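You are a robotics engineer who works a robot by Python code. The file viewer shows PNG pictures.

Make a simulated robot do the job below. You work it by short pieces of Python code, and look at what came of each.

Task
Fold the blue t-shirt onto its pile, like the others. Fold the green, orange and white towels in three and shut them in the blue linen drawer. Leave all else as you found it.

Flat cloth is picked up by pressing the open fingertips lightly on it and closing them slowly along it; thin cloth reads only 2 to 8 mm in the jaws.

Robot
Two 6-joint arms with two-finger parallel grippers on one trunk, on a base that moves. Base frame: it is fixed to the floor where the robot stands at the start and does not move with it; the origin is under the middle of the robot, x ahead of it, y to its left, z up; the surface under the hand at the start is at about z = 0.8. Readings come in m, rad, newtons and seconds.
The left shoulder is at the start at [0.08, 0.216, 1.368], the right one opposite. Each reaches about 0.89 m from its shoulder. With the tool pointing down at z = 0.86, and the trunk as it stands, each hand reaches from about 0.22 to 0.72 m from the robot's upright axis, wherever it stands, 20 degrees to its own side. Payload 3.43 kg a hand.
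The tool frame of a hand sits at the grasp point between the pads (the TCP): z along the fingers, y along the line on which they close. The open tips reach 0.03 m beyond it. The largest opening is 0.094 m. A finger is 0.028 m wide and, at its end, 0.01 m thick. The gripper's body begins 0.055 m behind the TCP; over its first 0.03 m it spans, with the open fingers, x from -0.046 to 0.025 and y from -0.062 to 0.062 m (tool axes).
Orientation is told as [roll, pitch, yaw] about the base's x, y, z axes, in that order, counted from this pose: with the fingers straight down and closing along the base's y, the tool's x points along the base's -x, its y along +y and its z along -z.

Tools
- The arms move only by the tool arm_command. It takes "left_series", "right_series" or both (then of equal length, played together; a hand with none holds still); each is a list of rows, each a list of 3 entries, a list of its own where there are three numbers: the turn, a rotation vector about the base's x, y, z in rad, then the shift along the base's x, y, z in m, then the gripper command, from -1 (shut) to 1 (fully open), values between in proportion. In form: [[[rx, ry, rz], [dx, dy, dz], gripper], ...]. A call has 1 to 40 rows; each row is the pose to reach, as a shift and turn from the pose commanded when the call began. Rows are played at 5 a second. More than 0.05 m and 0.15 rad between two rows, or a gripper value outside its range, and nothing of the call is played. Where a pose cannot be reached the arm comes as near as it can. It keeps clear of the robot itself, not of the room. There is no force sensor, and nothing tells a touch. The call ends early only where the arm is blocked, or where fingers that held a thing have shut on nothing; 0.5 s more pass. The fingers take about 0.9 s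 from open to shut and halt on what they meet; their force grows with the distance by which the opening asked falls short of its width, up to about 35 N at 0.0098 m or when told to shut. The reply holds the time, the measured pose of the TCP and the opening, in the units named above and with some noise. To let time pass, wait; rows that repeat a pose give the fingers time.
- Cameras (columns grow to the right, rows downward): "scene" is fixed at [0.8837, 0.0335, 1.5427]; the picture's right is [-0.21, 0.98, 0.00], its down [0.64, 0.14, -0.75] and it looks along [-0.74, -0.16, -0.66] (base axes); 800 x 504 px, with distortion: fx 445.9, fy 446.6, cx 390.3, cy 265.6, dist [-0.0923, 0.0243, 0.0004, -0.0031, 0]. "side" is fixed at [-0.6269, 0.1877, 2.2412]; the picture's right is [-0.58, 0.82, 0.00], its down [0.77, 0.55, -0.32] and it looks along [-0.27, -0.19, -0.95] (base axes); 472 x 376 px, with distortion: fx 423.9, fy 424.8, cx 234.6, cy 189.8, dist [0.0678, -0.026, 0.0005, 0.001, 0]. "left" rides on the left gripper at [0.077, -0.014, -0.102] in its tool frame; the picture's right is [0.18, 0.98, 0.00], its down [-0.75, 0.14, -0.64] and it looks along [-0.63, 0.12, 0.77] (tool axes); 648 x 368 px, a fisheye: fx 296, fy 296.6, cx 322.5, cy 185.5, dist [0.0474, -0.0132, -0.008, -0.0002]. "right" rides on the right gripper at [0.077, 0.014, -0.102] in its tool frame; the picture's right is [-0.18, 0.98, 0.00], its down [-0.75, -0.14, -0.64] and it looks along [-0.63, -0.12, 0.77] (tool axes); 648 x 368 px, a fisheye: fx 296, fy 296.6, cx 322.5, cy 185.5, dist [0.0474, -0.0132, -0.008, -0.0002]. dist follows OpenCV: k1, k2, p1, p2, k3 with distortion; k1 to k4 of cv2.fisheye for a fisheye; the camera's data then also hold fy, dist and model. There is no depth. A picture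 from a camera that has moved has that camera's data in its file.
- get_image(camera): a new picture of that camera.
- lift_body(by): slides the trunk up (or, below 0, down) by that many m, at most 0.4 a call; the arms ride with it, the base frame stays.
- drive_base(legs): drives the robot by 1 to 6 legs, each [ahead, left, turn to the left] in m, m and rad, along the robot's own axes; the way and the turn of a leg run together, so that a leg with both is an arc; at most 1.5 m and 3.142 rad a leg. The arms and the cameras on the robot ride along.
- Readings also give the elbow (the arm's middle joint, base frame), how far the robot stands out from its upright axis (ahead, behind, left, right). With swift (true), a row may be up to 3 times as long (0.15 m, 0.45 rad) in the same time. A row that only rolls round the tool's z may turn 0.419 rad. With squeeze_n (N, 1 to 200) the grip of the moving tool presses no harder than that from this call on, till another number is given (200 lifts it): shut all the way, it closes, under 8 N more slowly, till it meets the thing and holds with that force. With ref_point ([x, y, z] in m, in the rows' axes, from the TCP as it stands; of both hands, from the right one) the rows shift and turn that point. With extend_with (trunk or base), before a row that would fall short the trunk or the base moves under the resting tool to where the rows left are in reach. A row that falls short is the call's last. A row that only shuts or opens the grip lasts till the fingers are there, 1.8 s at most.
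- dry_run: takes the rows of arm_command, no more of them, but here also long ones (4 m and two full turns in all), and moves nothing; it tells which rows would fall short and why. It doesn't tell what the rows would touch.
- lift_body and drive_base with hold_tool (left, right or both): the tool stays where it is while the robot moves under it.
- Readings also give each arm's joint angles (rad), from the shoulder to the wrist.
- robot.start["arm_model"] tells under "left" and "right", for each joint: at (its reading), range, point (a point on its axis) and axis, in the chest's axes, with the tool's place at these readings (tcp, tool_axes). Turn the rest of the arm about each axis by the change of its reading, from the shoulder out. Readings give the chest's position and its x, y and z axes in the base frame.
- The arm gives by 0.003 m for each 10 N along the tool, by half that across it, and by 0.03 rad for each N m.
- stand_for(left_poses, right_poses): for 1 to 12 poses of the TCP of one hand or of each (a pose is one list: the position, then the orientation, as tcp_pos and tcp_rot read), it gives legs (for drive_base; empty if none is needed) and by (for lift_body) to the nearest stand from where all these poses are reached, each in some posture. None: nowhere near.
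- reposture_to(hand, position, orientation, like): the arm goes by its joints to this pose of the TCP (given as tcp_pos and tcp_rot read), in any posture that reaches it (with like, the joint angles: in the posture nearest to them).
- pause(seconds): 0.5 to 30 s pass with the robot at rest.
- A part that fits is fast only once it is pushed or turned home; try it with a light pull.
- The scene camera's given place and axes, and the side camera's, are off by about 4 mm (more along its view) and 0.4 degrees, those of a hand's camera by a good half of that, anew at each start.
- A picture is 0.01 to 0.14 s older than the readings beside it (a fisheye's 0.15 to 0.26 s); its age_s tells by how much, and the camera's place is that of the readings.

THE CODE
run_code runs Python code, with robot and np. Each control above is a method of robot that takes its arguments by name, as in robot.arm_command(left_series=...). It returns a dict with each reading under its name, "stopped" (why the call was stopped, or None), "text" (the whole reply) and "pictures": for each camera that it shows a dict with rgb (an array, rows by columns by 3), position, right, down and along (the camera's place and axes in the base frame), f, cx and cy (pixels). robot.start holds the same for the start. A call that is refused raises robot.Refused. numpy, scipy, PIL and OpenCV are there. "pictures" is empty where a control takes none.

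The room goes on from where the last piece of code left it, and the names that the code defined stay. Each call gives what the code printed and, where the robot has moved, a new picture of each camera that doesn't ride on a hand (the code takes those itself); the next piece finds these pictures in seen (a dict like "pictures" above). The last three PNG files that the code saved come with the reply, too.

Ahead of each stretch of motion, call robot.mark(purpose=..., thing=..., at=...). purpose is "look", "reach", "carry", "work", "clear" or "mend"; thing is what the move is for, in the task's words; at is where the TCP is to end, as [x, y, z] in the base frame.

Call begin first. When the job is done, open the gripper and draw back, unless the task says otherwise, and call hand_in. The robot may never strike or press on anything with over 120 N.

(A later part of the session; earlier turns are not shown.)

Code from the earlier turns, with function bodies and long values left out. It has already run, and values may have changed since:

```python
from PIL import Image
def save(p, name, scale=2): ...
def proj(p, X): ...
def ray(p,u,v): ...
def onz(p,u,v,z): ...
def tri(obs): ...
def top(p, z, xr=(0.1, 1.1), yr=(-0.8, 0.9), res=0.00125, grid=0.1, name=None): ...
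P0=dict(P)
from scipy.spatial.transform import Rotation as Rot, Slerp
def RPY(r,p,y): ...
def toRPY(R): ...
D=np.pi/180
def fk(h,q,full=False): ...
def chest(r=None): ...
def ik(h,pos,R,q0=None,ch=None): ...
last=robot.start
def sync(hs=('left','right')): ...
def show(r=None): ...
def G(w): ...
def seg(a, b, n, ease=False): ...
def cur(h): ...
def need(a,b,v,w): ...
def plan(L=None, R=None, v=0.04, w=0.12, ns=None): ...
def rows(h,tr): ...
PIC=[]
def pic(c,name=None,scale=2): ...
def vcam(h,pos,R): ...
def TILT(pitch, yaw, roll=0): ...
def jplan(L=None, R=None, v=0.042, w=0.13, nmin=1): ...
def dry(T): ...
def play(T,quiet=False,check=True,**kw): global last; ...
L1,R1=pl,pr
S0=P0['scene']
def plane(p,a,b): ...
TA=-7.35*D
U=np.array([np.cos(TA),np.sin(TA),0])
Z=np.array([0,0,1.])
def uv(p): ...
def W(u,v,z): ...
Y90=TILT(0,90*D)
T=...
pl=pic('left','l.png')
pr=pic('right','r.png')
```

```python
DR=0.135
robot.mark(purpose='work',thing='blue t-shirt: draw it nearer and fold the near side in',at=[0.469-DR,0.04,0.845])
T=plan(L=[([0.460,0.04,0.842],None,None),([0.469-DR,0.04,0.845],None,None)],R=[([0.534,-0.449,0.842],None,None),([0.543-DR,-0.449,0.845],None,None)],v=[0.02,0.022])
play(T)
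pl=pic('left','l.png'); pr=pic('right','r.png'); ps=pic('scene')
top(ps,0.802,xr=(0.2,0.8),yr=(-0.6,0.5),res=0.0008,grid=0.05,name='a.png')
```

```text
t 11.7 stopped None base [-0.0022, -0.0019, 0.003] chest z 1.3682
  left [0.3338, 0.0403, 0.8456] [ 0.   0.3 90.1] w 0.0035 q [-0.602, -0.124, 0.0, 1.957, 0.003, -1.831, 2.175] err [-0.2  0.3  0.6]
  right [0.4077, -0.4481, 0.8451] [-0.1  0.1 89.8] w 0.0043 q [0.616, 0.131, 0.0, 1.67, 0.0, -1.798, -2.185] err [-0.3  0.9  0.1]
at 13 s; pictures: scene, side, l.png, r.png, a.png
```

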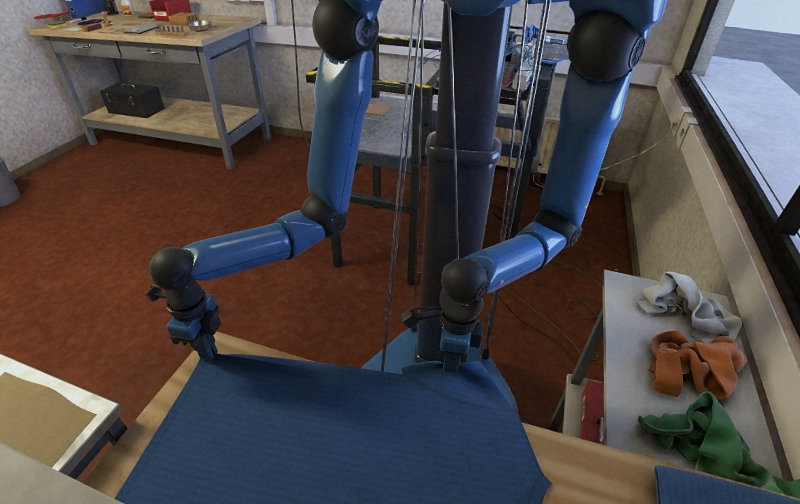

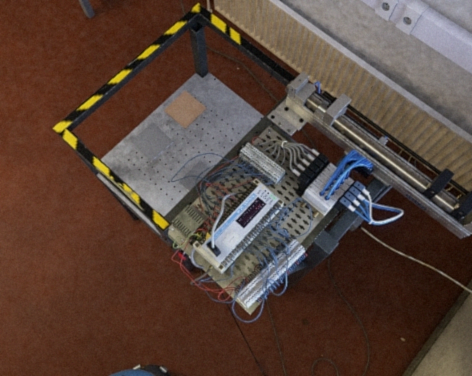

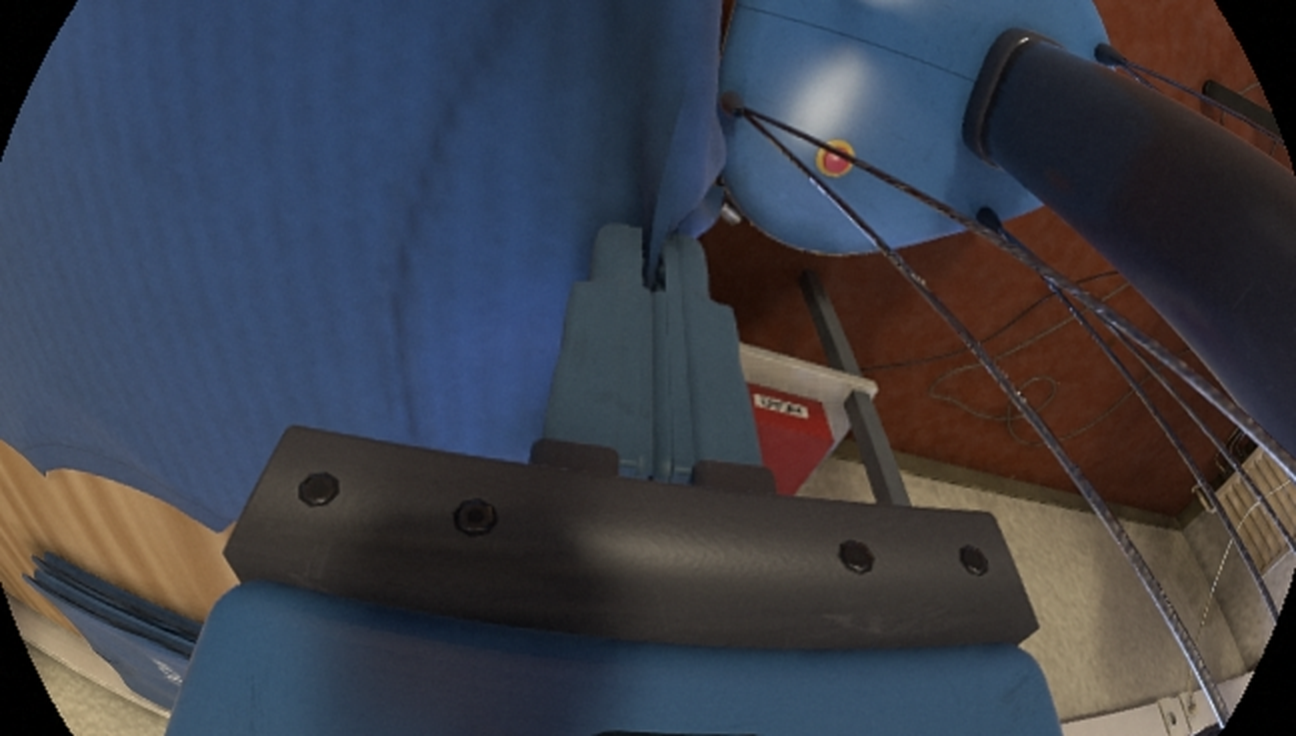

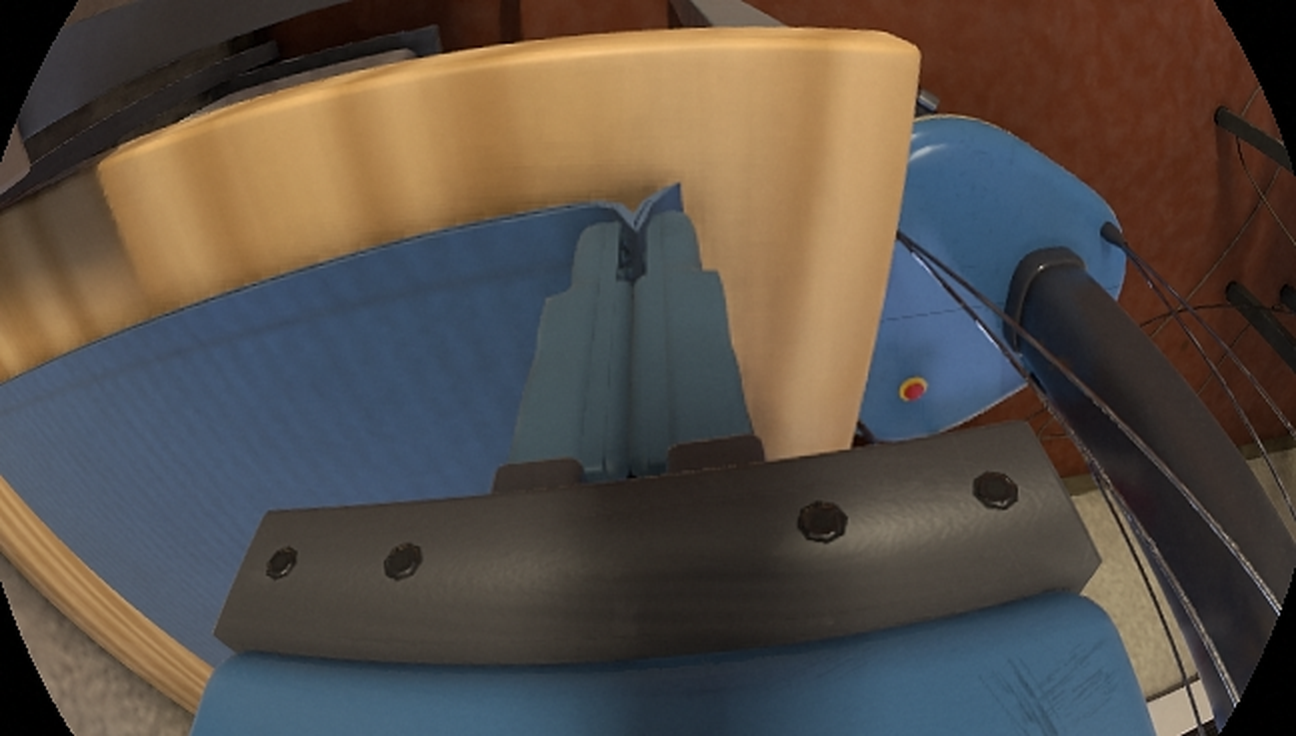

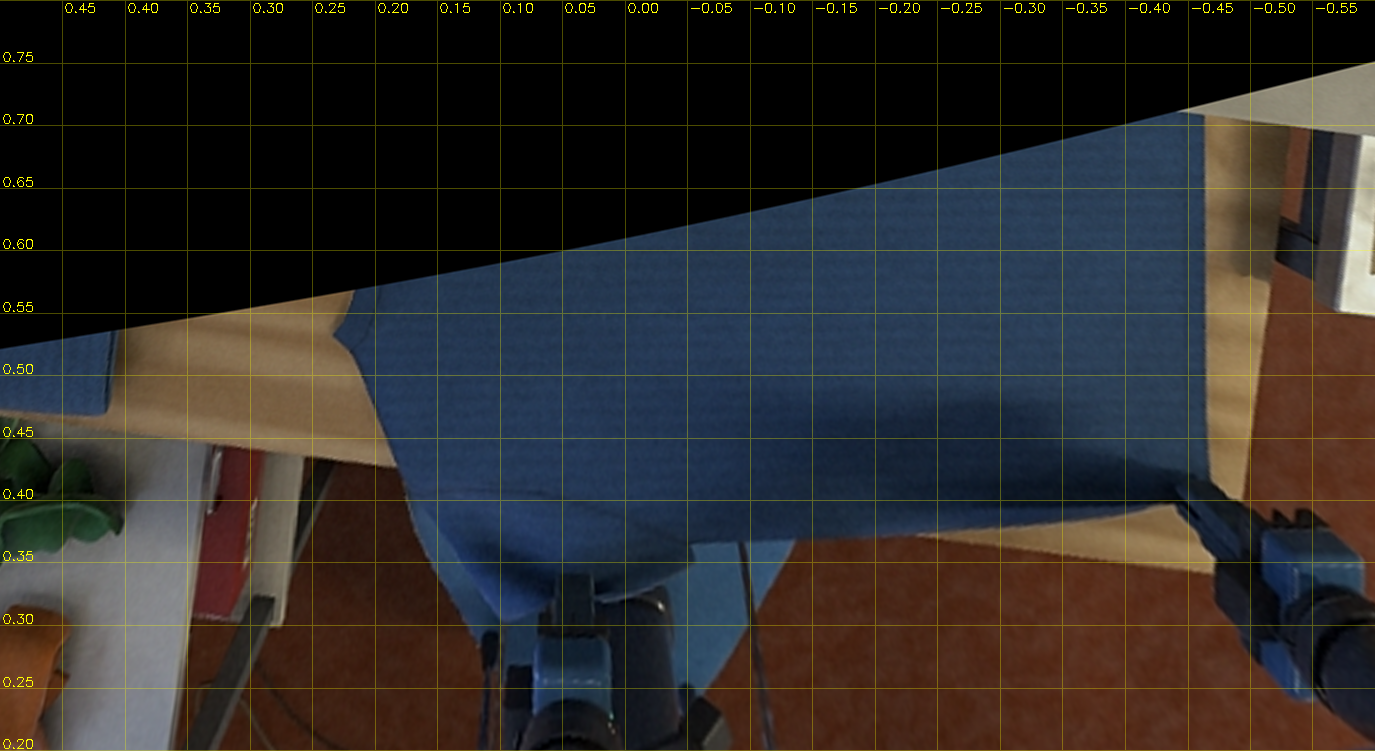

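```python
def arc(h,end,height,n,Rmid=None,Rend=None):
    p0,Rs,g=cur(h); end=np.asarray(end,float); out=[]
    Rend=Rs if Rend is None else Rend
    sl=Slerp([0,0.5,1],Rot.from_matrix([Rs,Rmid,Rend])) if Rmid is not None else Slerp([0,1],Rot.from_matrix([Rs,Rend]))
    for i in range(1,n+1):
        a=np.pi*i/n; s=(1-np.cos(a))/2
        out.append((p0*(1-s)+end*s+Z*height*np.sin(a),sl(i/n).as_matrix(),g))
    return out
T={'left':arc('left',[0.600,0.04,0.848],0.10,16,Rmid=TILT(-14*D,90*D)),'right':arc('right',[0.527,-0.449,0.846],0.042,16)}
robot.mark(purpose='work',thing='blue t-shirt: fold the near side in',at=[0.600,0.04,0.848])
play(T)
pl=pic('left','l.png'); pr=pic('right','r.png'); ps=pic('scene')
top(ps,0.806,xr=(0.2,0.8),yr=(-0.6,0.5),res=0.0008,grid=0.05,name='a.png')
```

```text
t 16.3 stopped None base [-0.0022, -0.0019, 0.003] chest z 1.3682
  left [0.6002, 0.0394, 0.8481] [-0.1  0.  90. ] w 0.0035 q [-0.326, 0.583, 0.0, 1.002, -0.002, -1.581, 1.897] err [ 0.2 -0.6  0.1]
  right [0.5272, -0.4487, 0.8455] [-0.5  0.  89.8] w 0.0043 q [0.482, 0.424, 0.0, 1.255, 0.005, -1.672, -2.051] err [ 0.2  0.3 -0.5]
at 16 s; pictures: scene, side, l.png, r.png, a.png
```

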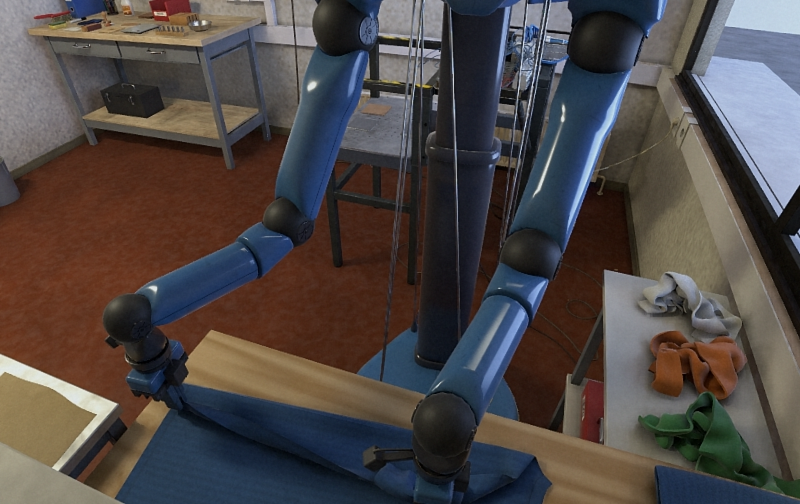

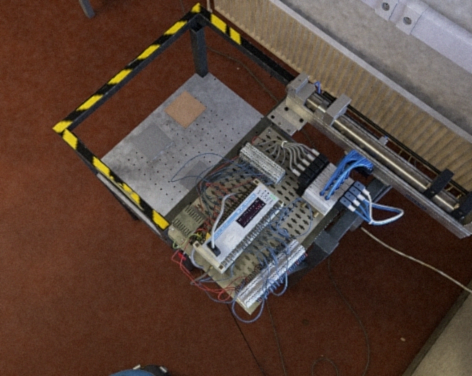

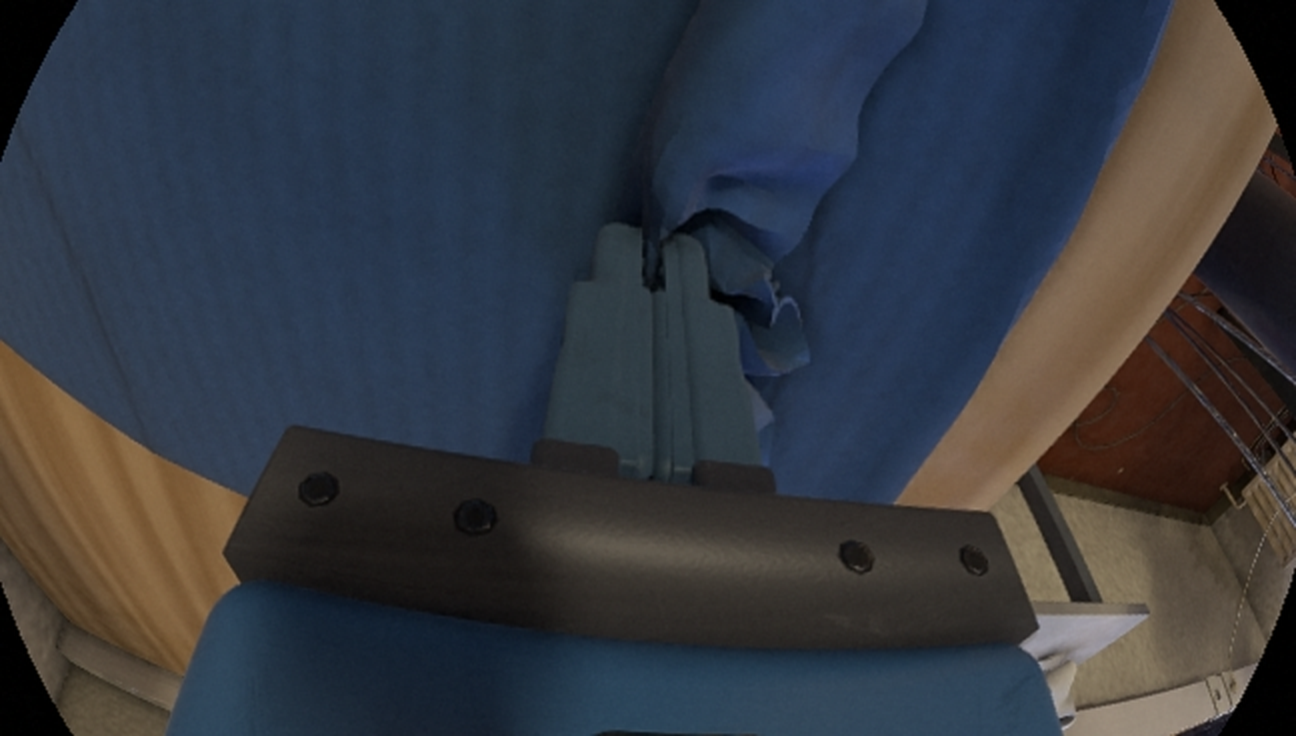

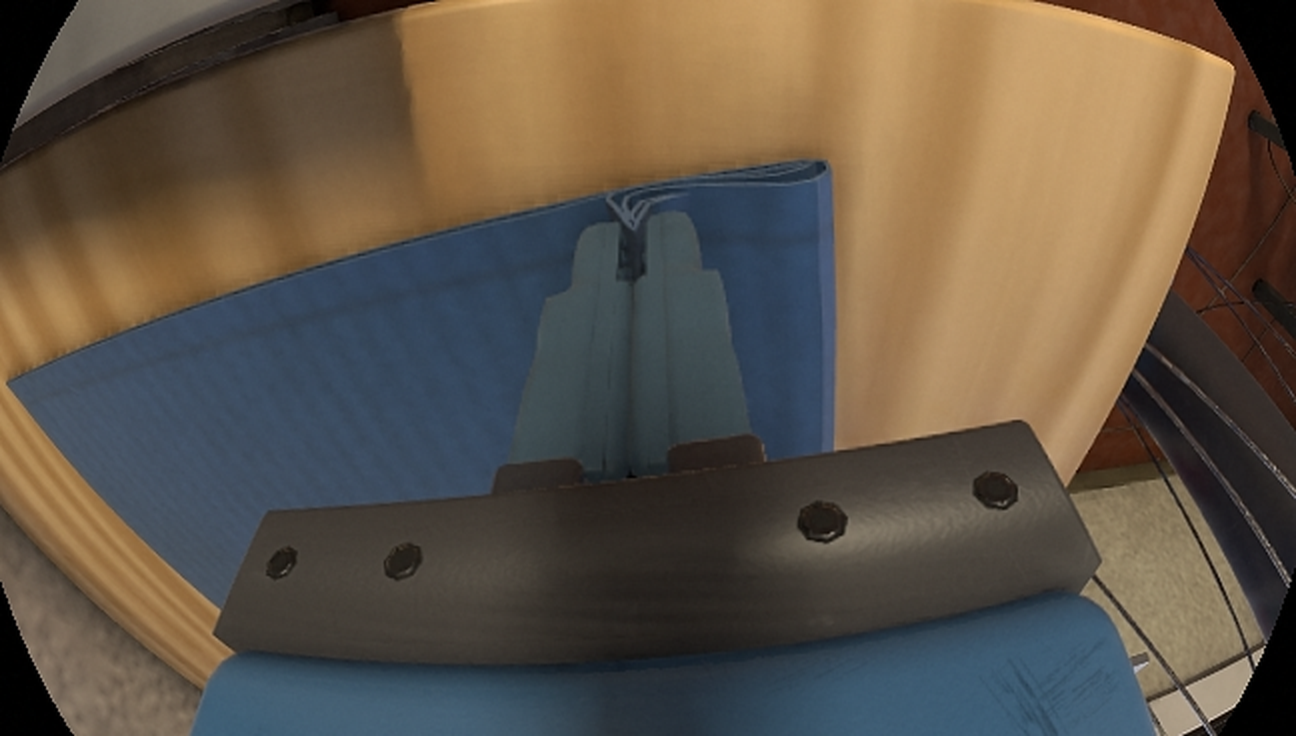

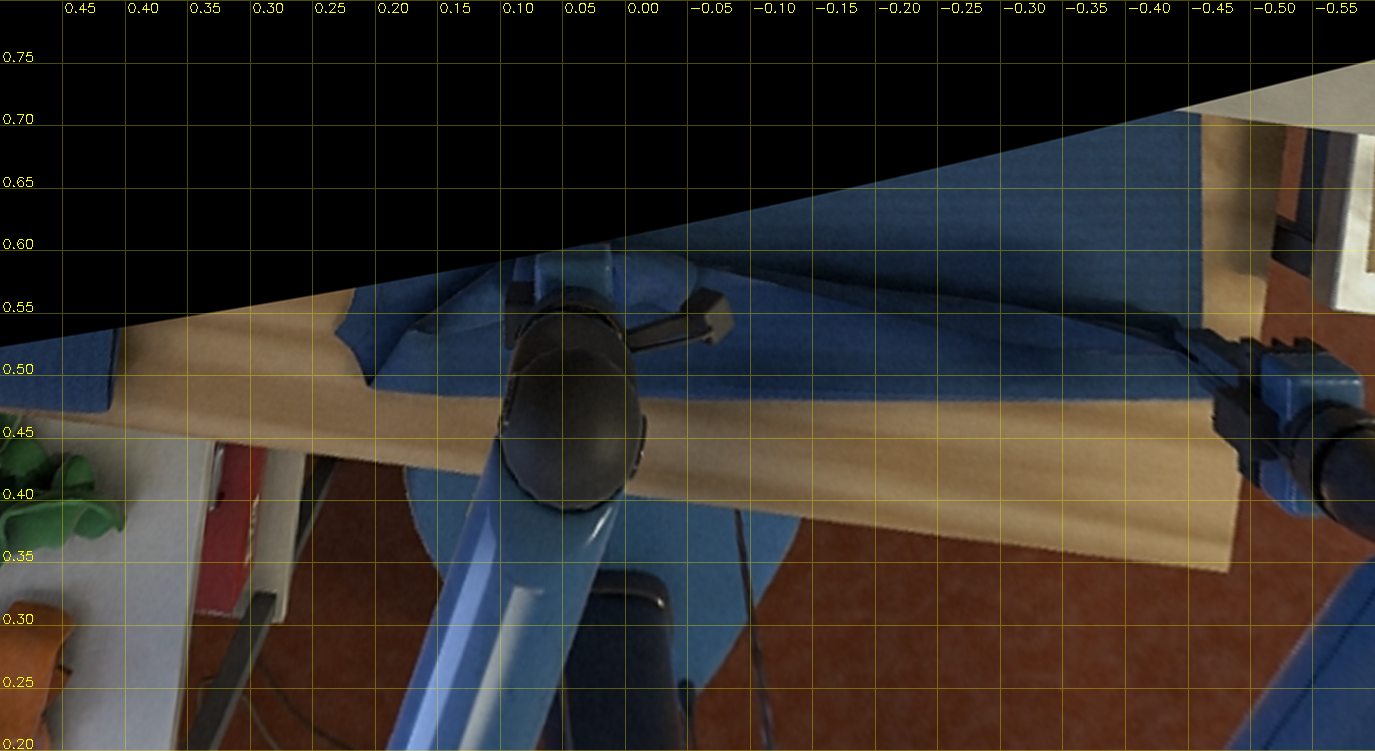

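```python
robot.mark(purpose='clear',thing='blue t-shirt, near side',at=[0.70,0.04,0.93])
T=plan(L=[([0.610,0.04,0.846],None,G(0.025)),([0.670,0.04,0.846],TILT(-10*D,90*D),G(0.04)),([0.70,0.04,0.87],TILT(-20*D,90*D),G(0.045)),([0.70,0.04,0.96],TILT(-25*D,90*D),G(0.045))],
       R=[([0.537,-0.449,0.843],None,G(0.025)),([0.585,-0.449,0.843],TILT(-5*D,90*D),G(0.04)),([0.61,-0.449,0.87],TILT(-12*D,90*D),G(0.04)),([0.63,-0.449,0.96],TILT(-22*D,90*D),G(0.04))],v=[0.02,0.02,0.03,0.04],ns=[2,3,1,2])
play(T)
pl=pic('left','l.png'); pr=pic('right','r.png'); ps=pic('scene')
top(ps,0.806,xr=(0.2,0.8),yr=(-0.6,0.5),res=0.0008,grid=0.05,name='a.png')
```

```text
t 18.8 stopped None base [-0.0022, -0.0019, 0.003] chest z 1.3682
  left [0.6998, 0.04, 0.9598] [-24.7   0.1  89.8] w 0.0452 q [-0.318, 0.639, 0.0, 1.196, -0.129, -1.422, 1.878] err [-0.2  0.  -0.2]
  right [0.6302, -0.4484, 0.9606] [-22.   -0.2  89.8] w 0.0406 q [0.457, 0.536, 0.0, 1.389, 0.168, -1.578, -1.995] err [0.2 0.6 0.6]
at 19 s; pictures: scene, side, l.png, r.png, a.png
```

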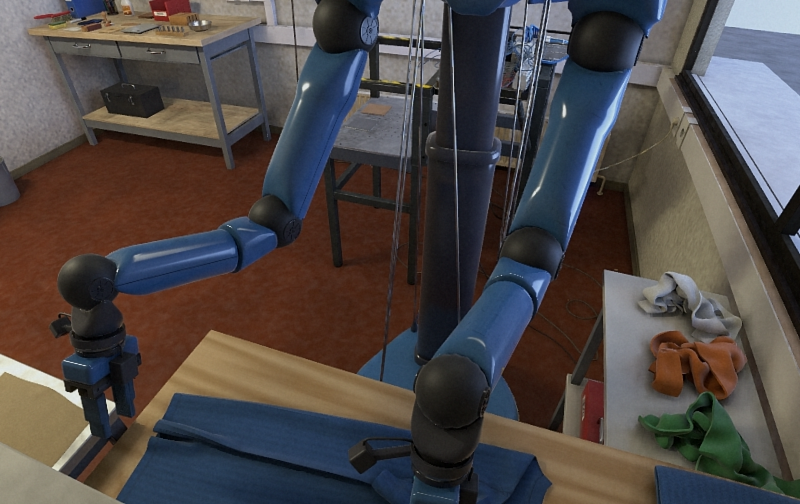

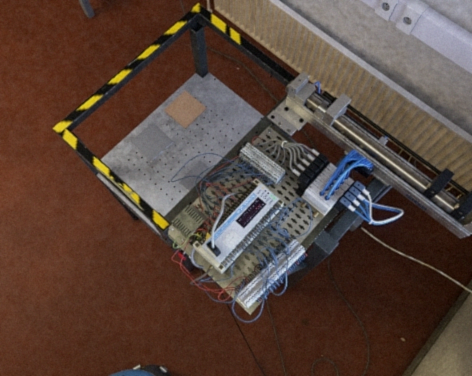

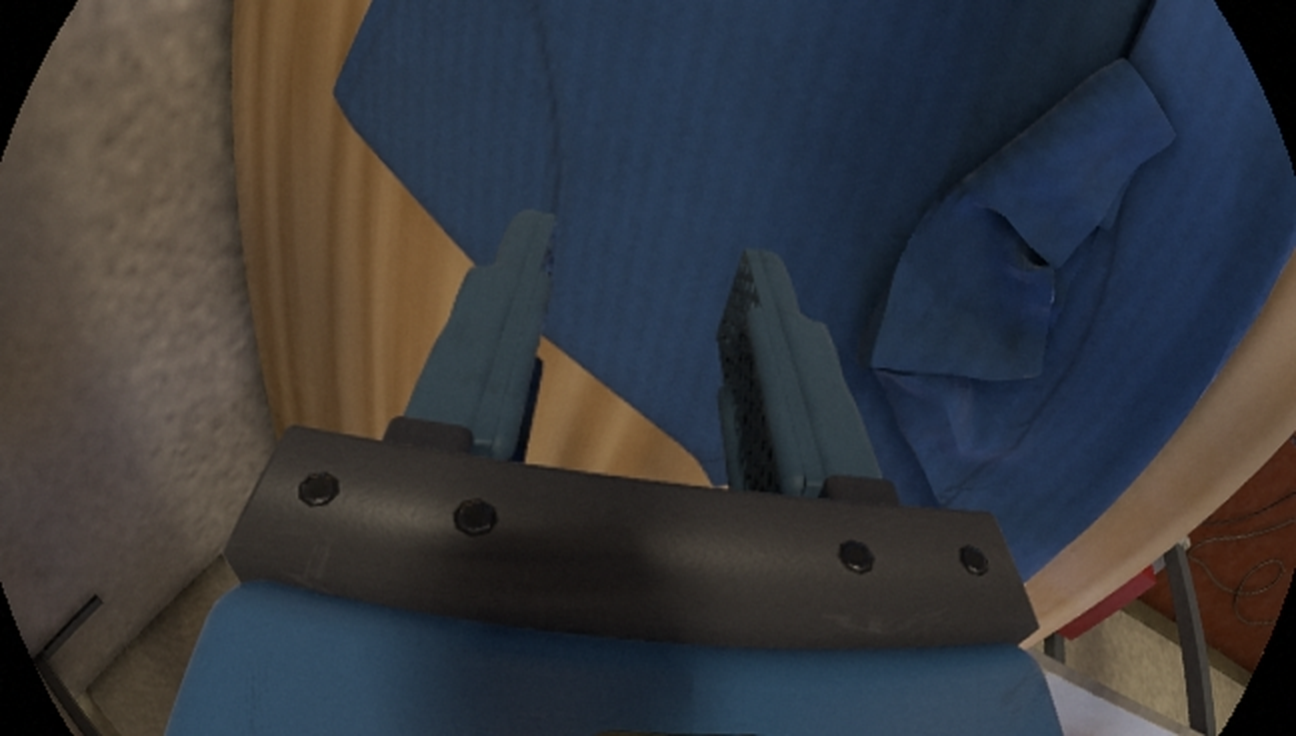

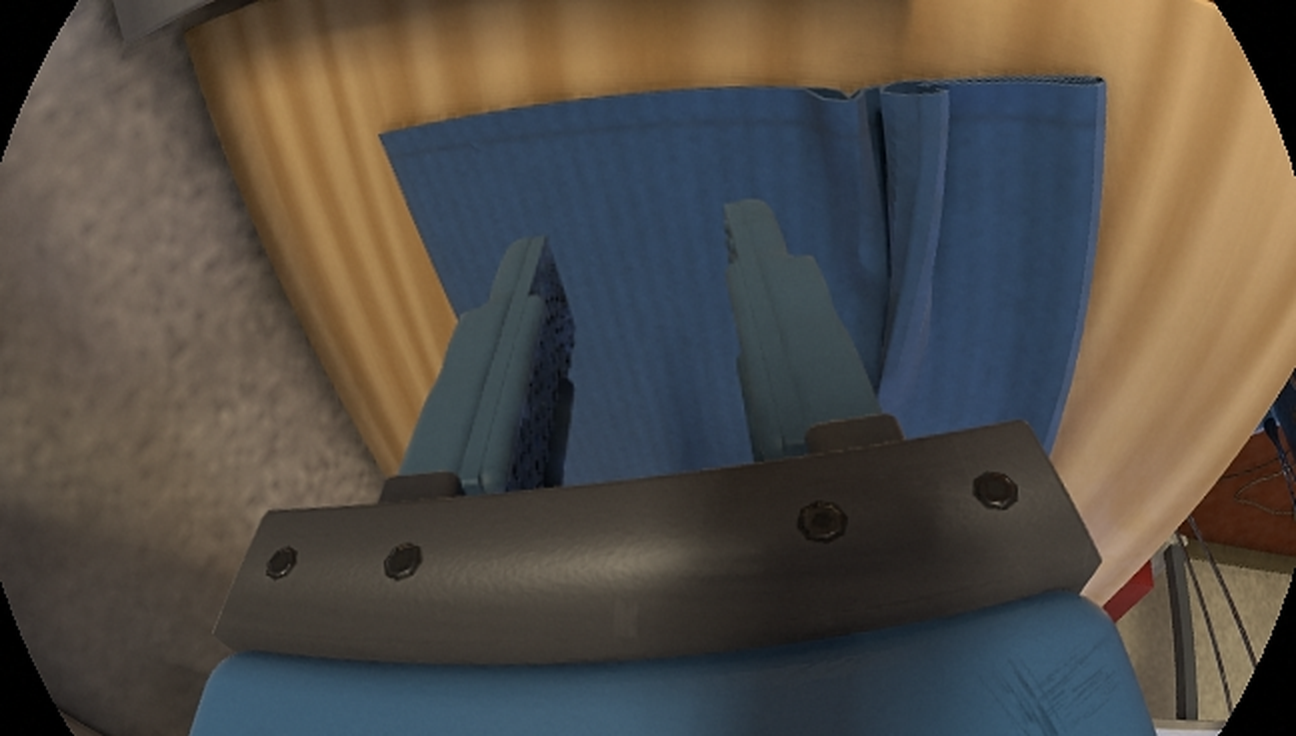

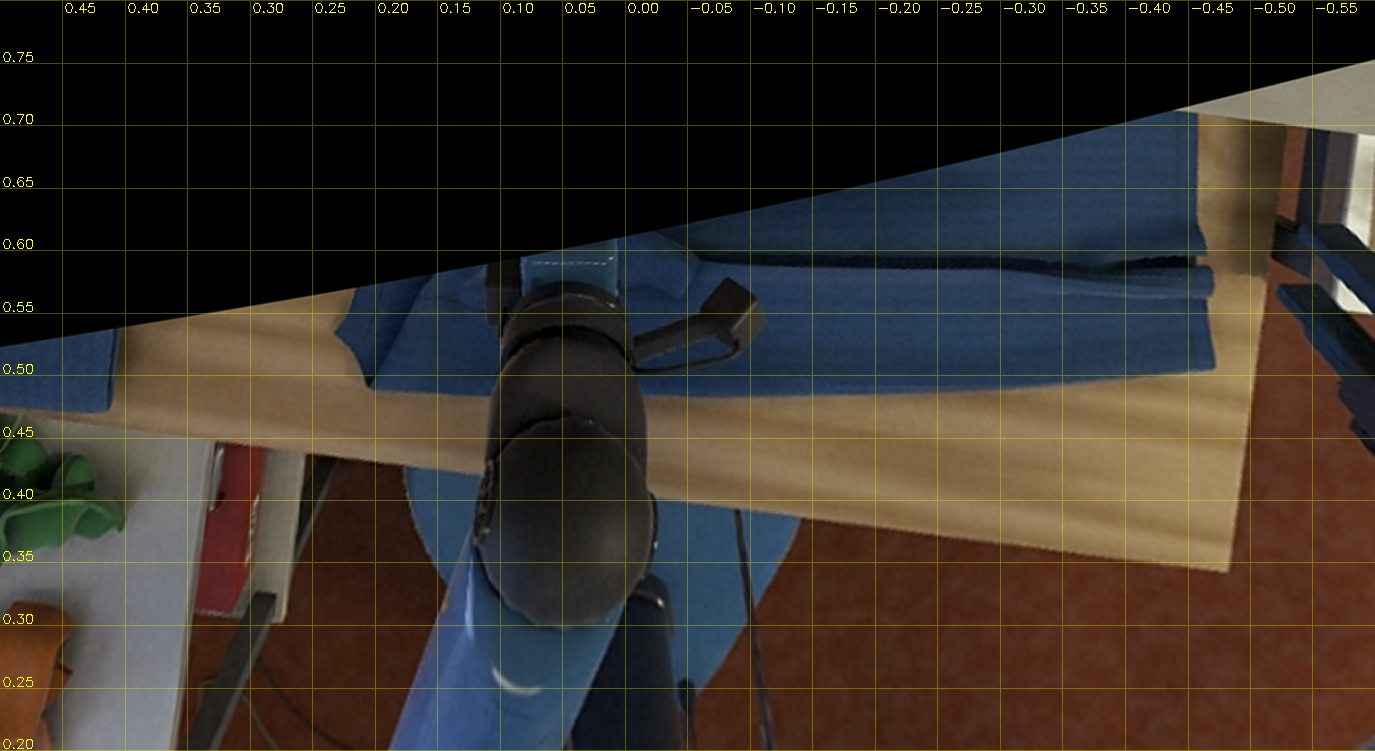

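```python
top(pr,0.805,xr=(0.4,0.95),yr=(-0.55,-0.2),res=0.0006,grid=0.05,name='a.png')
top(pl,0.803,xr=(0.4,1.1),yr=(-0.15,0.35),res=0.0007,grid=0.05,name='b.png')
L2,R2=pl,pr
robot.mark(purpose='mend',thing='blue t-shirt: smooth the ridge at the hem',at=[0.508,-0.44,0.834])
T=plan(R=[([0.535,-0.44,0.865],Y90,G(0.028)),([0.532,-0.44,0.842],None,None),([0.532,-0.44,0.834],None,None),([0.507,-0.44,0.834],None,None),([0.507,-0.44,0.85],None,None),([0.56,-0.445,0.93],TILT(-15*D,90*D),G(0.032))],v=[0.04,0.025,0.005,0.009,0.02,0.04])
play(T)
pr=pic('right','r.png')
```

```text
t 22.0 stopped None base [-0.0022, -0.0019, 0.003] chest z 1.3682
  left [0.7002, 0.0401, 0.9595] [-24.7   0.1  89.9] w 0.0452 q [-0.318, 0.639, 0.0, 1.194, -0.131, -1.421, 1.878] err [ 0.2  0.1 -0.5]
  right [0.5605, -0.4446, 0.9304] [-15.   -0.2  89.8] w 0.0324 q [0.492, 0.4, 0.0, 1.539, 0.126, -1.707, -2.026] err [0.5 0.4 0.4]
at 22 s; pictures: scene, side, a.png, b.png, r.png
```

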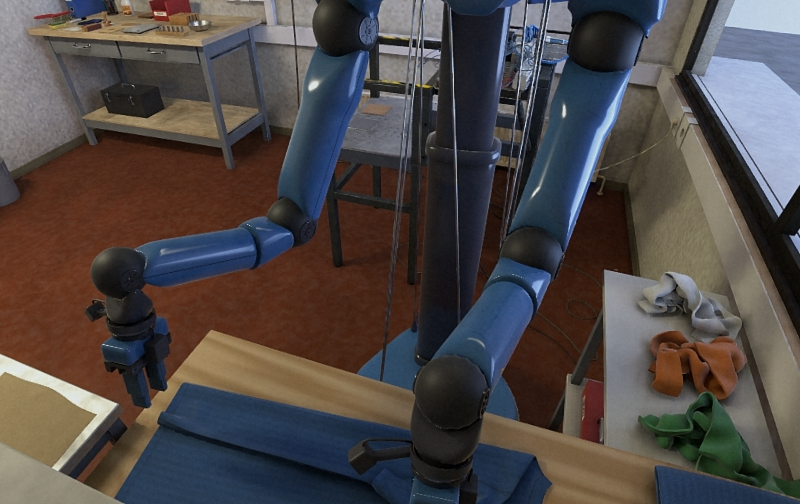

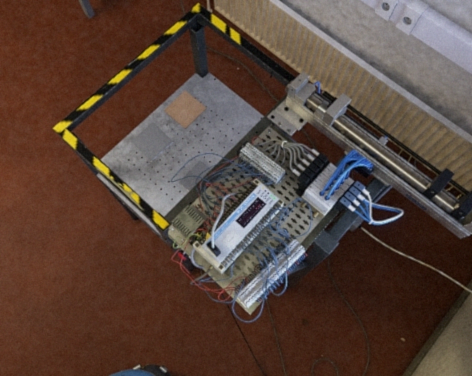

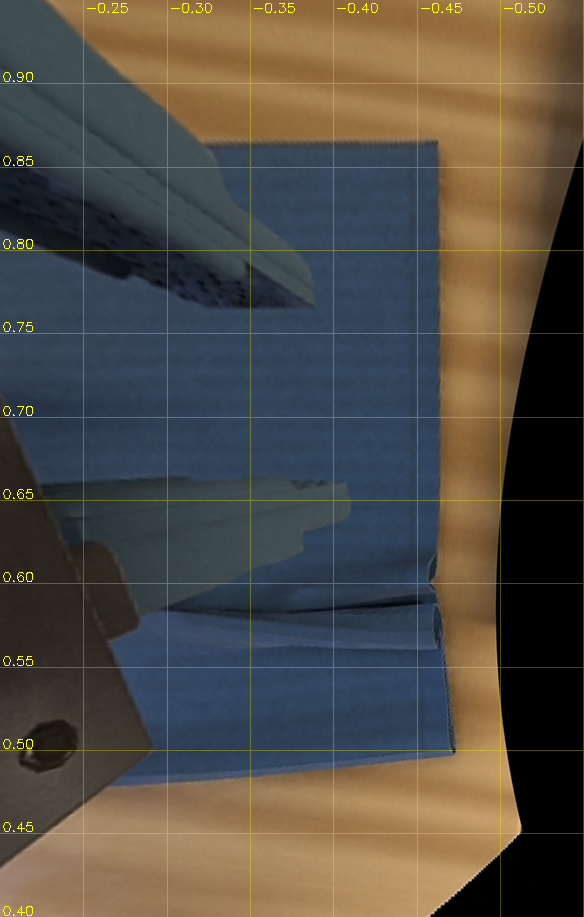

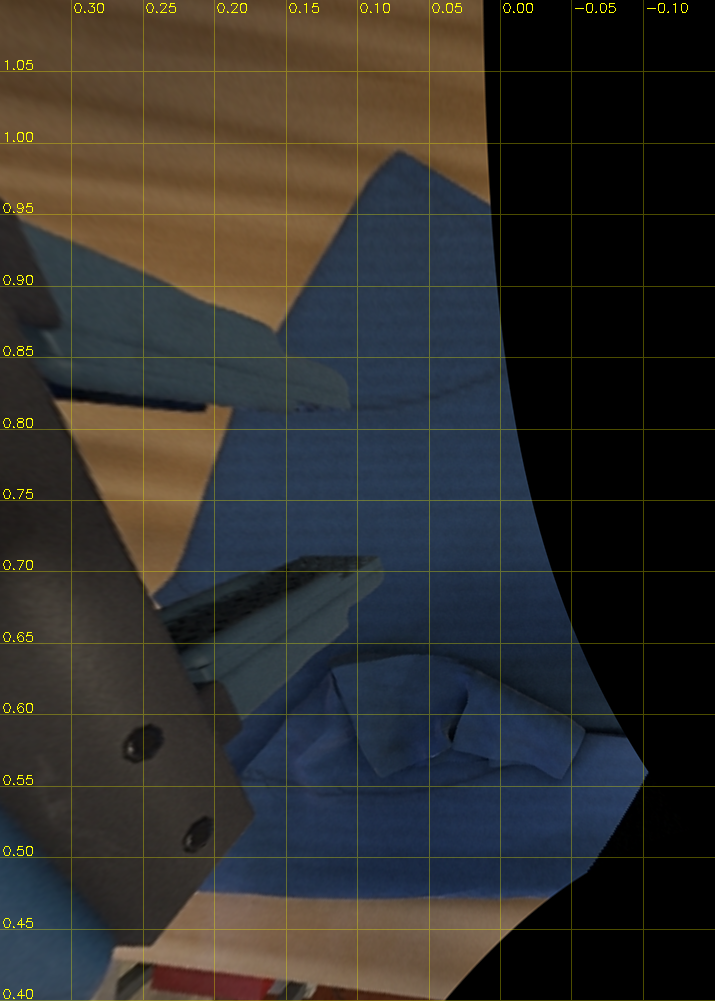

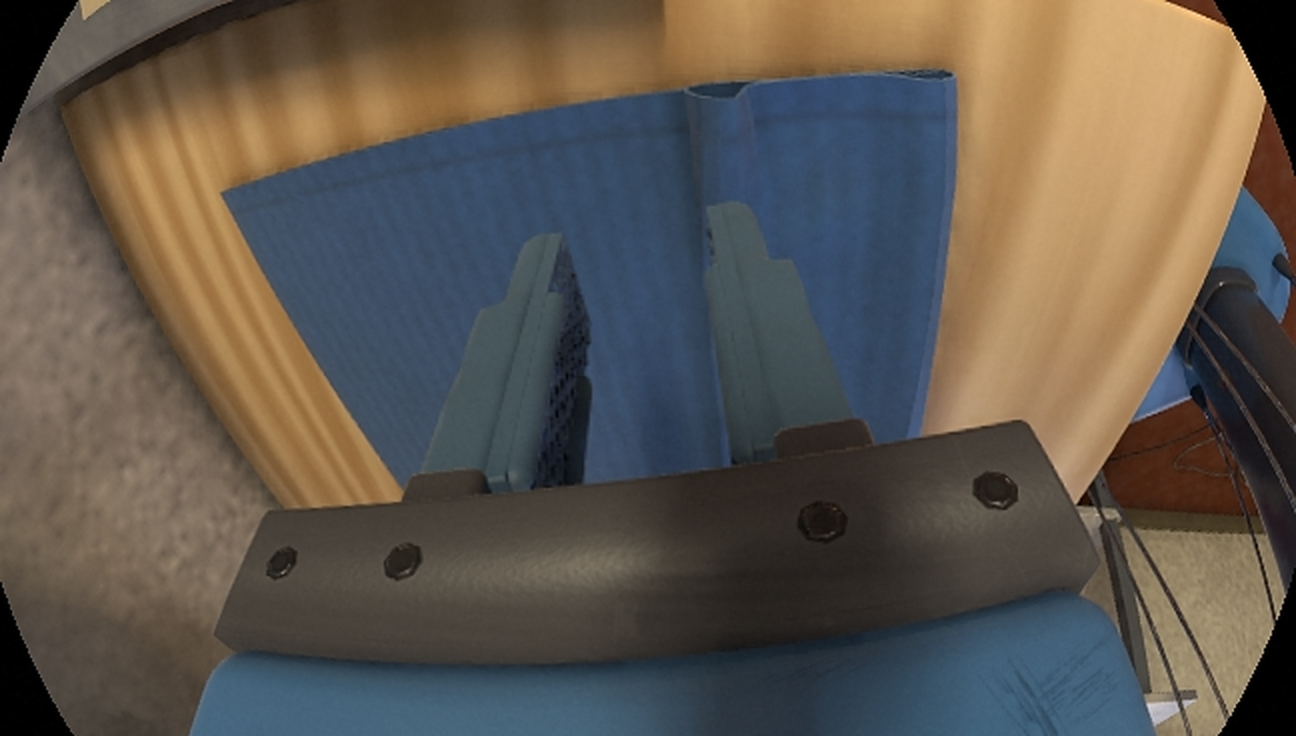

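```python
ps=pic('scene')
top(pr,0.805,xr=(0.4,0.95),yr=(-0.55,-0.2),res=0.0006,grid=0.05,name='a.png')
top(ps,0.806,xr=(0.2,0.8),yr=(-0.6,0.5),res=0.0008,grid=0.05,name='b.png')
def CH(x,y,th,z): return (np.array([x,y,z]),Rot.from_euler('z',th).as_matrix())
def test(ch,lst):
    for h,p,R in lst:
        q,e=ik(h,p,R,ch=ch); _,_,pts=fk(h,q,True); el=ch[0]+ch[1]@pts[3]; wr=ch[0]+ch[1]@pts[5]
        print(h,np.round(p,3),np.round(q,2),'err %.4f'%e,'elbow',np.round(el,2),'u %.2f'%uv(el)[0],'wrist',np.round(wr,2))
test(CH(0.19,-0.075,TA,1.28),[('left',[0.905,0.04,0.831],Y90),('left',[0.75,0.04,0.94],TILT(-15*D,90*D)),('left',[0.615,0.04,0.86],TILT(-10*D,90*D)),
 ('right',[0.846,-0.443,0.831],Y90),('right',[0.75,-0.443,0.90],TILT(-5*D,90*D)),('right',[0.67,-0.443,0.85],Y90)])
print(tri([(S0,970/2,715/2),(PIC[8],990/2,212/2)]) if False else '')
for i,p in enumerate(PIC): print(i,p.get('model'),np.round(p['position'],3))
```

```text
left [0.905 0.04  0.831] [-0.02  0.85  0.    0.73  0.   -1.58  1.72] err 0.0000 elbow [0.59 0.09 1.07] u 0.57 wrist [0.91 0.04 1.04]
left [0.75 0.04 0.94] [-0.09  0.3   0.    2.   -0.06 -2.01  1.75] err 0.0099 elbow [0.44 0.1  0.95] u 0.42 wrist [0.69 0.04 1.13]
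left [0.615 0.04  0.86 ] [-0.18 -0.07  0.    2.23 -0.06 -1.99  1.85] err 0.0000 elbow [0.31 0.13 0.92] u 0.29 wrist [0.58 0.04 1.06]
right [ 0.846 -0.443  0.831] [ 0.11  0.89  0.    0.66 -0.   -1.55 -1.8 ] err 0.0000 elbow [ 0.54 -0.37  1.08] u 0.58 wrist [ 0.85 -0.44  1.04]
right [ 0.75  -0.443  0.9  ] [ 0.16  0.53  0.    1.54  0.03 -1.98 -1.84] err 0.0000 elbow [ 0.45 -0.36  0.99] u 0.49 wrist [ 0.73 -0.44  1.1 ]
right [ 0.67  -0.443  0.85 ] [ 0.2   0.32  0.    1.71 -0.   -2.01 -1.89] err 0.0040 elbow [ 0.38 -0.35  0.95] u 0.42 wrist [ 0.67 -0.44  1.05]

0 fisheye [0.381 0.159 1.047]
1 fisheye [ 0.472 -0.328  1.07 ]
2 fisheye [0.513 0.194 1.212]
3 fisheye [ 0.485 -0.497  1.21 ]
4 fisheye [ 0.464 -0.036  0.977]
5 fisheye [ 0.507 -0.524  0.975]
6 fisheye [ 0.464 -0.036  0.935]
7 fisheye [ 0.51  -0.526  0.934]
8 fisheye [ 0.483 -0.036  0.935]
9 fisheye [ 0.528 -0.526  0.934]
10 fisheye [ 0.349 -0.036  0.948]
11 fisheye [ 0.393 -0.526  0.946]
12 radial [0.884 0.034 1.543]
13 fisheye [ 0.614 -0.037  0.951]
14 fisheye [ 0.511 -0.526  0.947]
15 radial [0.884 0.034 1.543]
16 fisheye [ 0.67  -0.036  1.059]
17 fisheye [ 0.578 -0.526  1.049]
18 radial [0.884 0.034 1.543]
19 fisheye [ 0.52  -0.522  1.024]
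20 radial [0.884 0.034 1.543]
at 22 s; pictures: a.png, b.png
```

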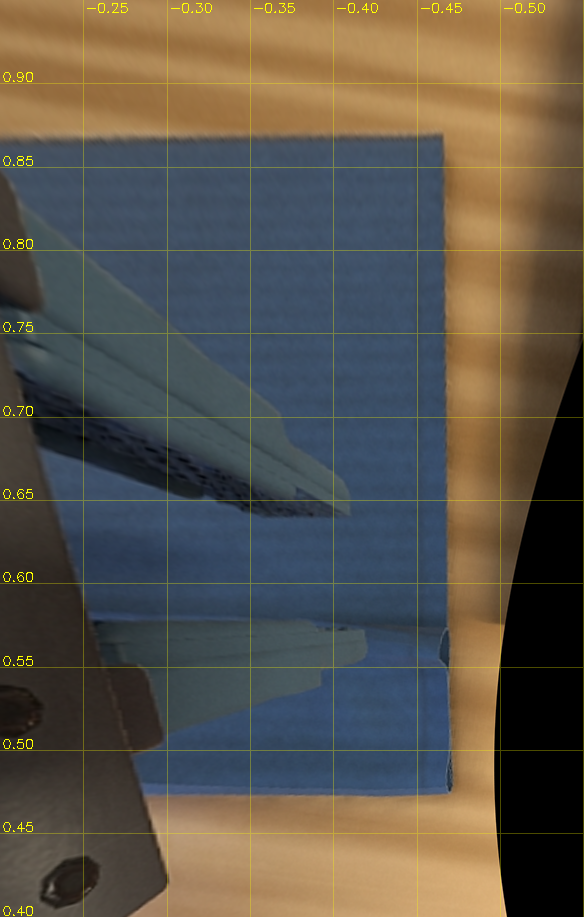

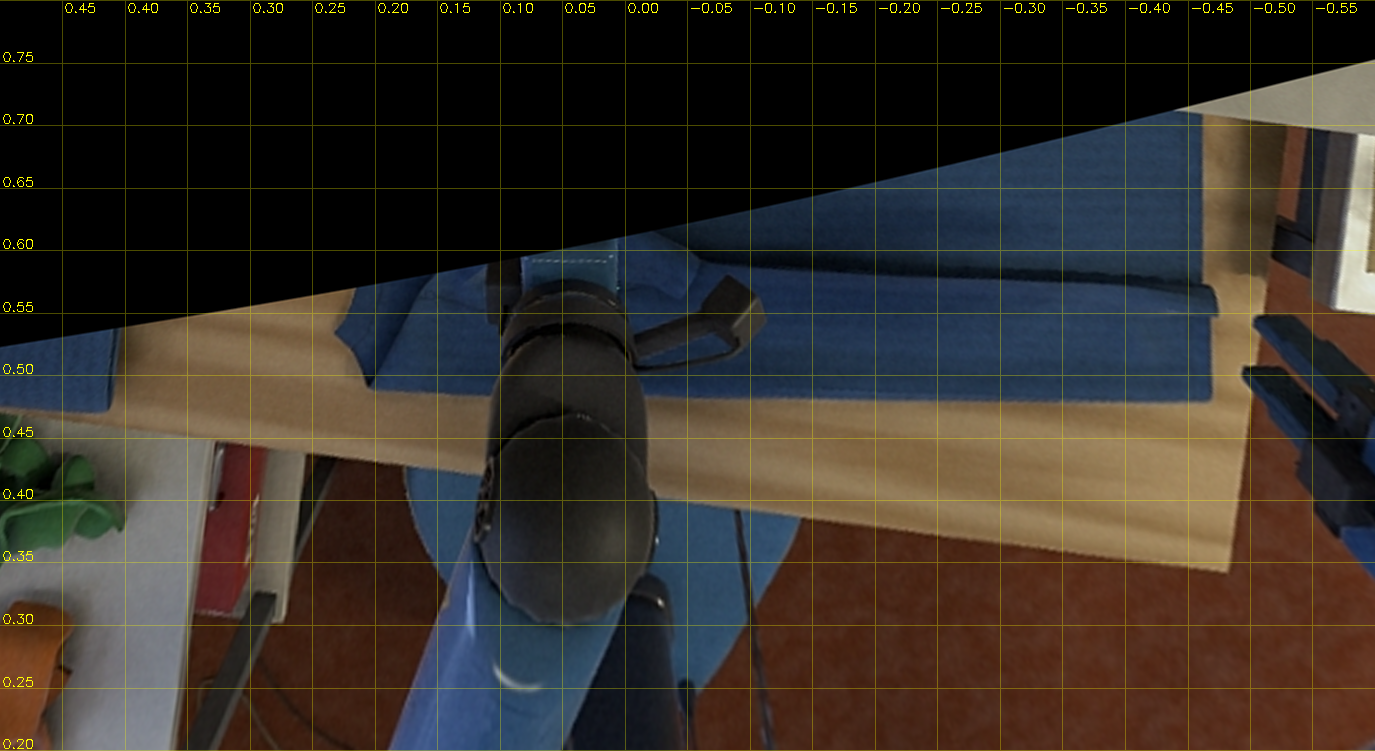

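```python
def onu(p,a,b,u0):
    d=ray(p,a,b); o=np.asarray(p['position']); return o+d*(u0-o@U)/(d@U)
print(uv([0.772,-0.469]),uv([0.795,-0.307]))
for a,b in [(30,90),(80,205),(170,360),(262,485)]: print('front bottom',np.round(onu(R1,a/2,b/2,0.826),3))
for a,b in [(190,75),(75,140)]: print('bracket on wall',np.round(onu(R1,a/2,b/2,1.113),3))
for a,b in [(165,275),(85,312)]: print('left bracket on wall',np.round(onu(L1,a/2,b/2,1.113),3))
for uu in (0.826,0.9,0.95):
    print(uu,[np.round(onu(L1,a/2,b/2,uu),3) for a,b in [(22,125),(75,310),(178,542),(155,470)]])
print('left bracket',tri([(L1,165/2,275/2),(L2,98/2,600/2)]),tri([(L1,82/2,315/2),(L2,42/2,657/2)]))
# wrist ball
q=last['right_joint angles']; cp,cR=chest(); pts=fk('right',q,True)[2]; wr=cp+cR@pts[5]; print(wr,proj(ps,wr), np.linalg.norm(wr-ps['position']))
im=Image.fromarray(ps['rgb']).crop((60,220,220,420)).resize((800,1000),Image.LANCZOS); im.save('a.png')
```

```text
[ 0.8257 -0.3664] [ 0.8277 -0.2028]
front bottom [ 0.763 -0.54   1.223]
front bottom [ 0.77  -0.486  1.224]
front bottom [ 0.781 -0.402  1.225]
front bottom [ 0.793 -0.308  1.228]
bracket on wall [ 1.055 -0.522  1.104]
bracket on wall [ 1.054 -0.525  1.217]
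left bracket on wall [1.194 0.553 1.111]
left bracket on wall [1.193 0.551 1.218]
0.826 [array([0.867, 0.264, 1.222]), array([0.882, 0.384, 1.221]), array([0.917, 0.65 , 1.233]), array([0.904, 0.549, 1.217])]
0.9 [array([0.943, 0.279, 1.224]), array([0.962, 0.425, 1.223]), array([1.004, 0.748, 1.237]), array([0.988, 0.626, 1.218])]
0.95 [array([0.995, 0.289, 1.225]), array([1.016, 0.452, 1.224]), array([1.063, 0.815, 1.241]), array([1.045, 0.678, 1.219])]
left bracket (array([1.22509626, 0.56792098, 1.10872585]), [array([-1. , -0.1]), array([ 1. , -0.2])]) (array([1.23490422, 0.57482524, 1.22319133]), [array([0., 0.]), array([-0.,  0.])])
[ 0.50741081 -0.44472027  1.12872361] [118.72241616 270.05926285] 0.7359786870354268
at 22 s; pictures: a.png
```

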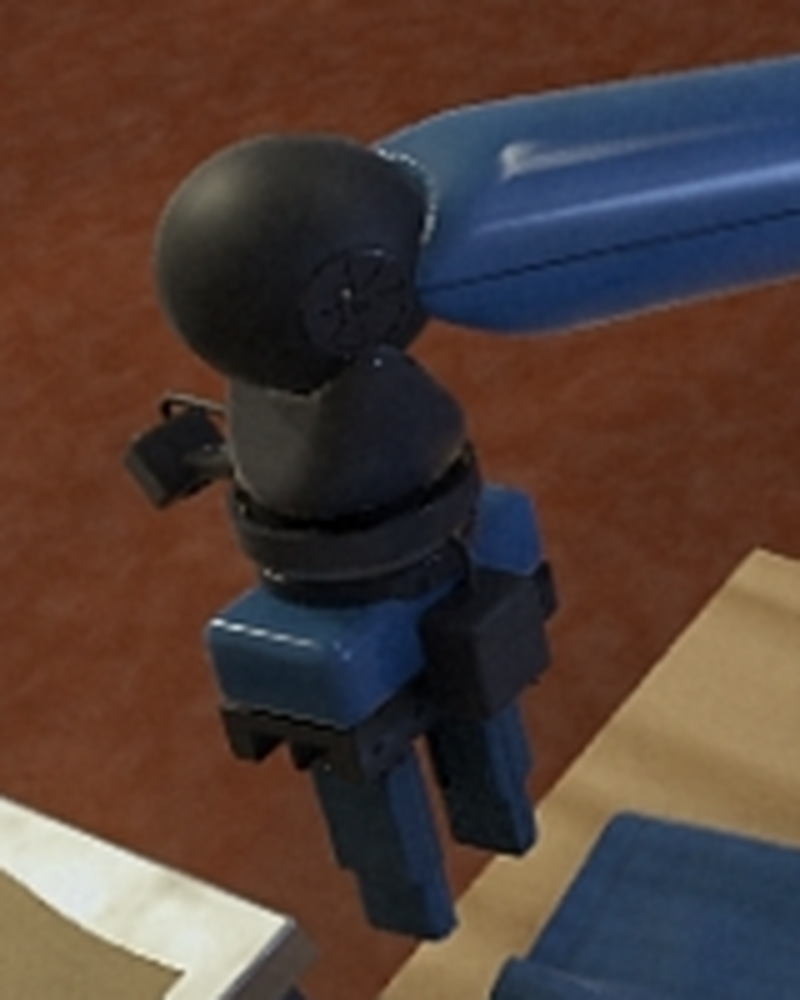

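```python
def drive_to(x,y,th,**kw):
    global last
    bx,by,bt=last['robot x, y, heading']; d=th-bt
    c,s=np.cos(-(bt+d/2)),np.sin(-(bt+d/2)); dx,dy=x-bx,y-by
    k=1 if abs(d)<1e-4 else (d/2)/np.sin(d/2)
    r=robot.drive_base(legs=[[float(k*(c*dx-s*dy)),float(k*(s*dx+c*dy)),float(d)]],**kw); last=r
    if r['stopped']: print(r['text'])
    ht=kw.get('hold_tool'); sync([h for h in ('left','right') if r['stopped'] or ht not in (h,'both')]); show(); return r
def lift(by,**kw):
    global last
    r=robot.lift_body(by=float(by),**kw); last=r
    if r['stopped']: print(r['text'])
    ht=kw.get('hold_tool'); sync([h for h in ('left','right') if r['stopped'] or ht not in (h,'both')]); show(); return r
robot.mark(purpose='reach',thing='blue t-shirt, far sleeve and hem corner',at=[0.905,0.04,0.83])
drive_to(0.18,-0.07,TA)
print(last['stands out'])
```

```text
t 24.6 stopped None base [0.1844, -0.0694, -0.13] chest z 1.3682
  left [0.883, -0.1179, 0.9599] [-24.8   0.1  82.5] w 0.0452 q [-0.316, 0.639, 0.0, 1.194, -0.131, -1.421, 1.878] err [0. 0. 0.]
  right [0.6823, -0.5808, 0.9306] [-15.   -0.2  82.4] w 0.0324 q [0.492, 0.4, 0.0, 1.538, 0.126, -1.707, -2.028] err [0. 0. 0.]
[0.74, 0.36, 0.36, 0.55]
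at 25 s; pictures: scene, side
```

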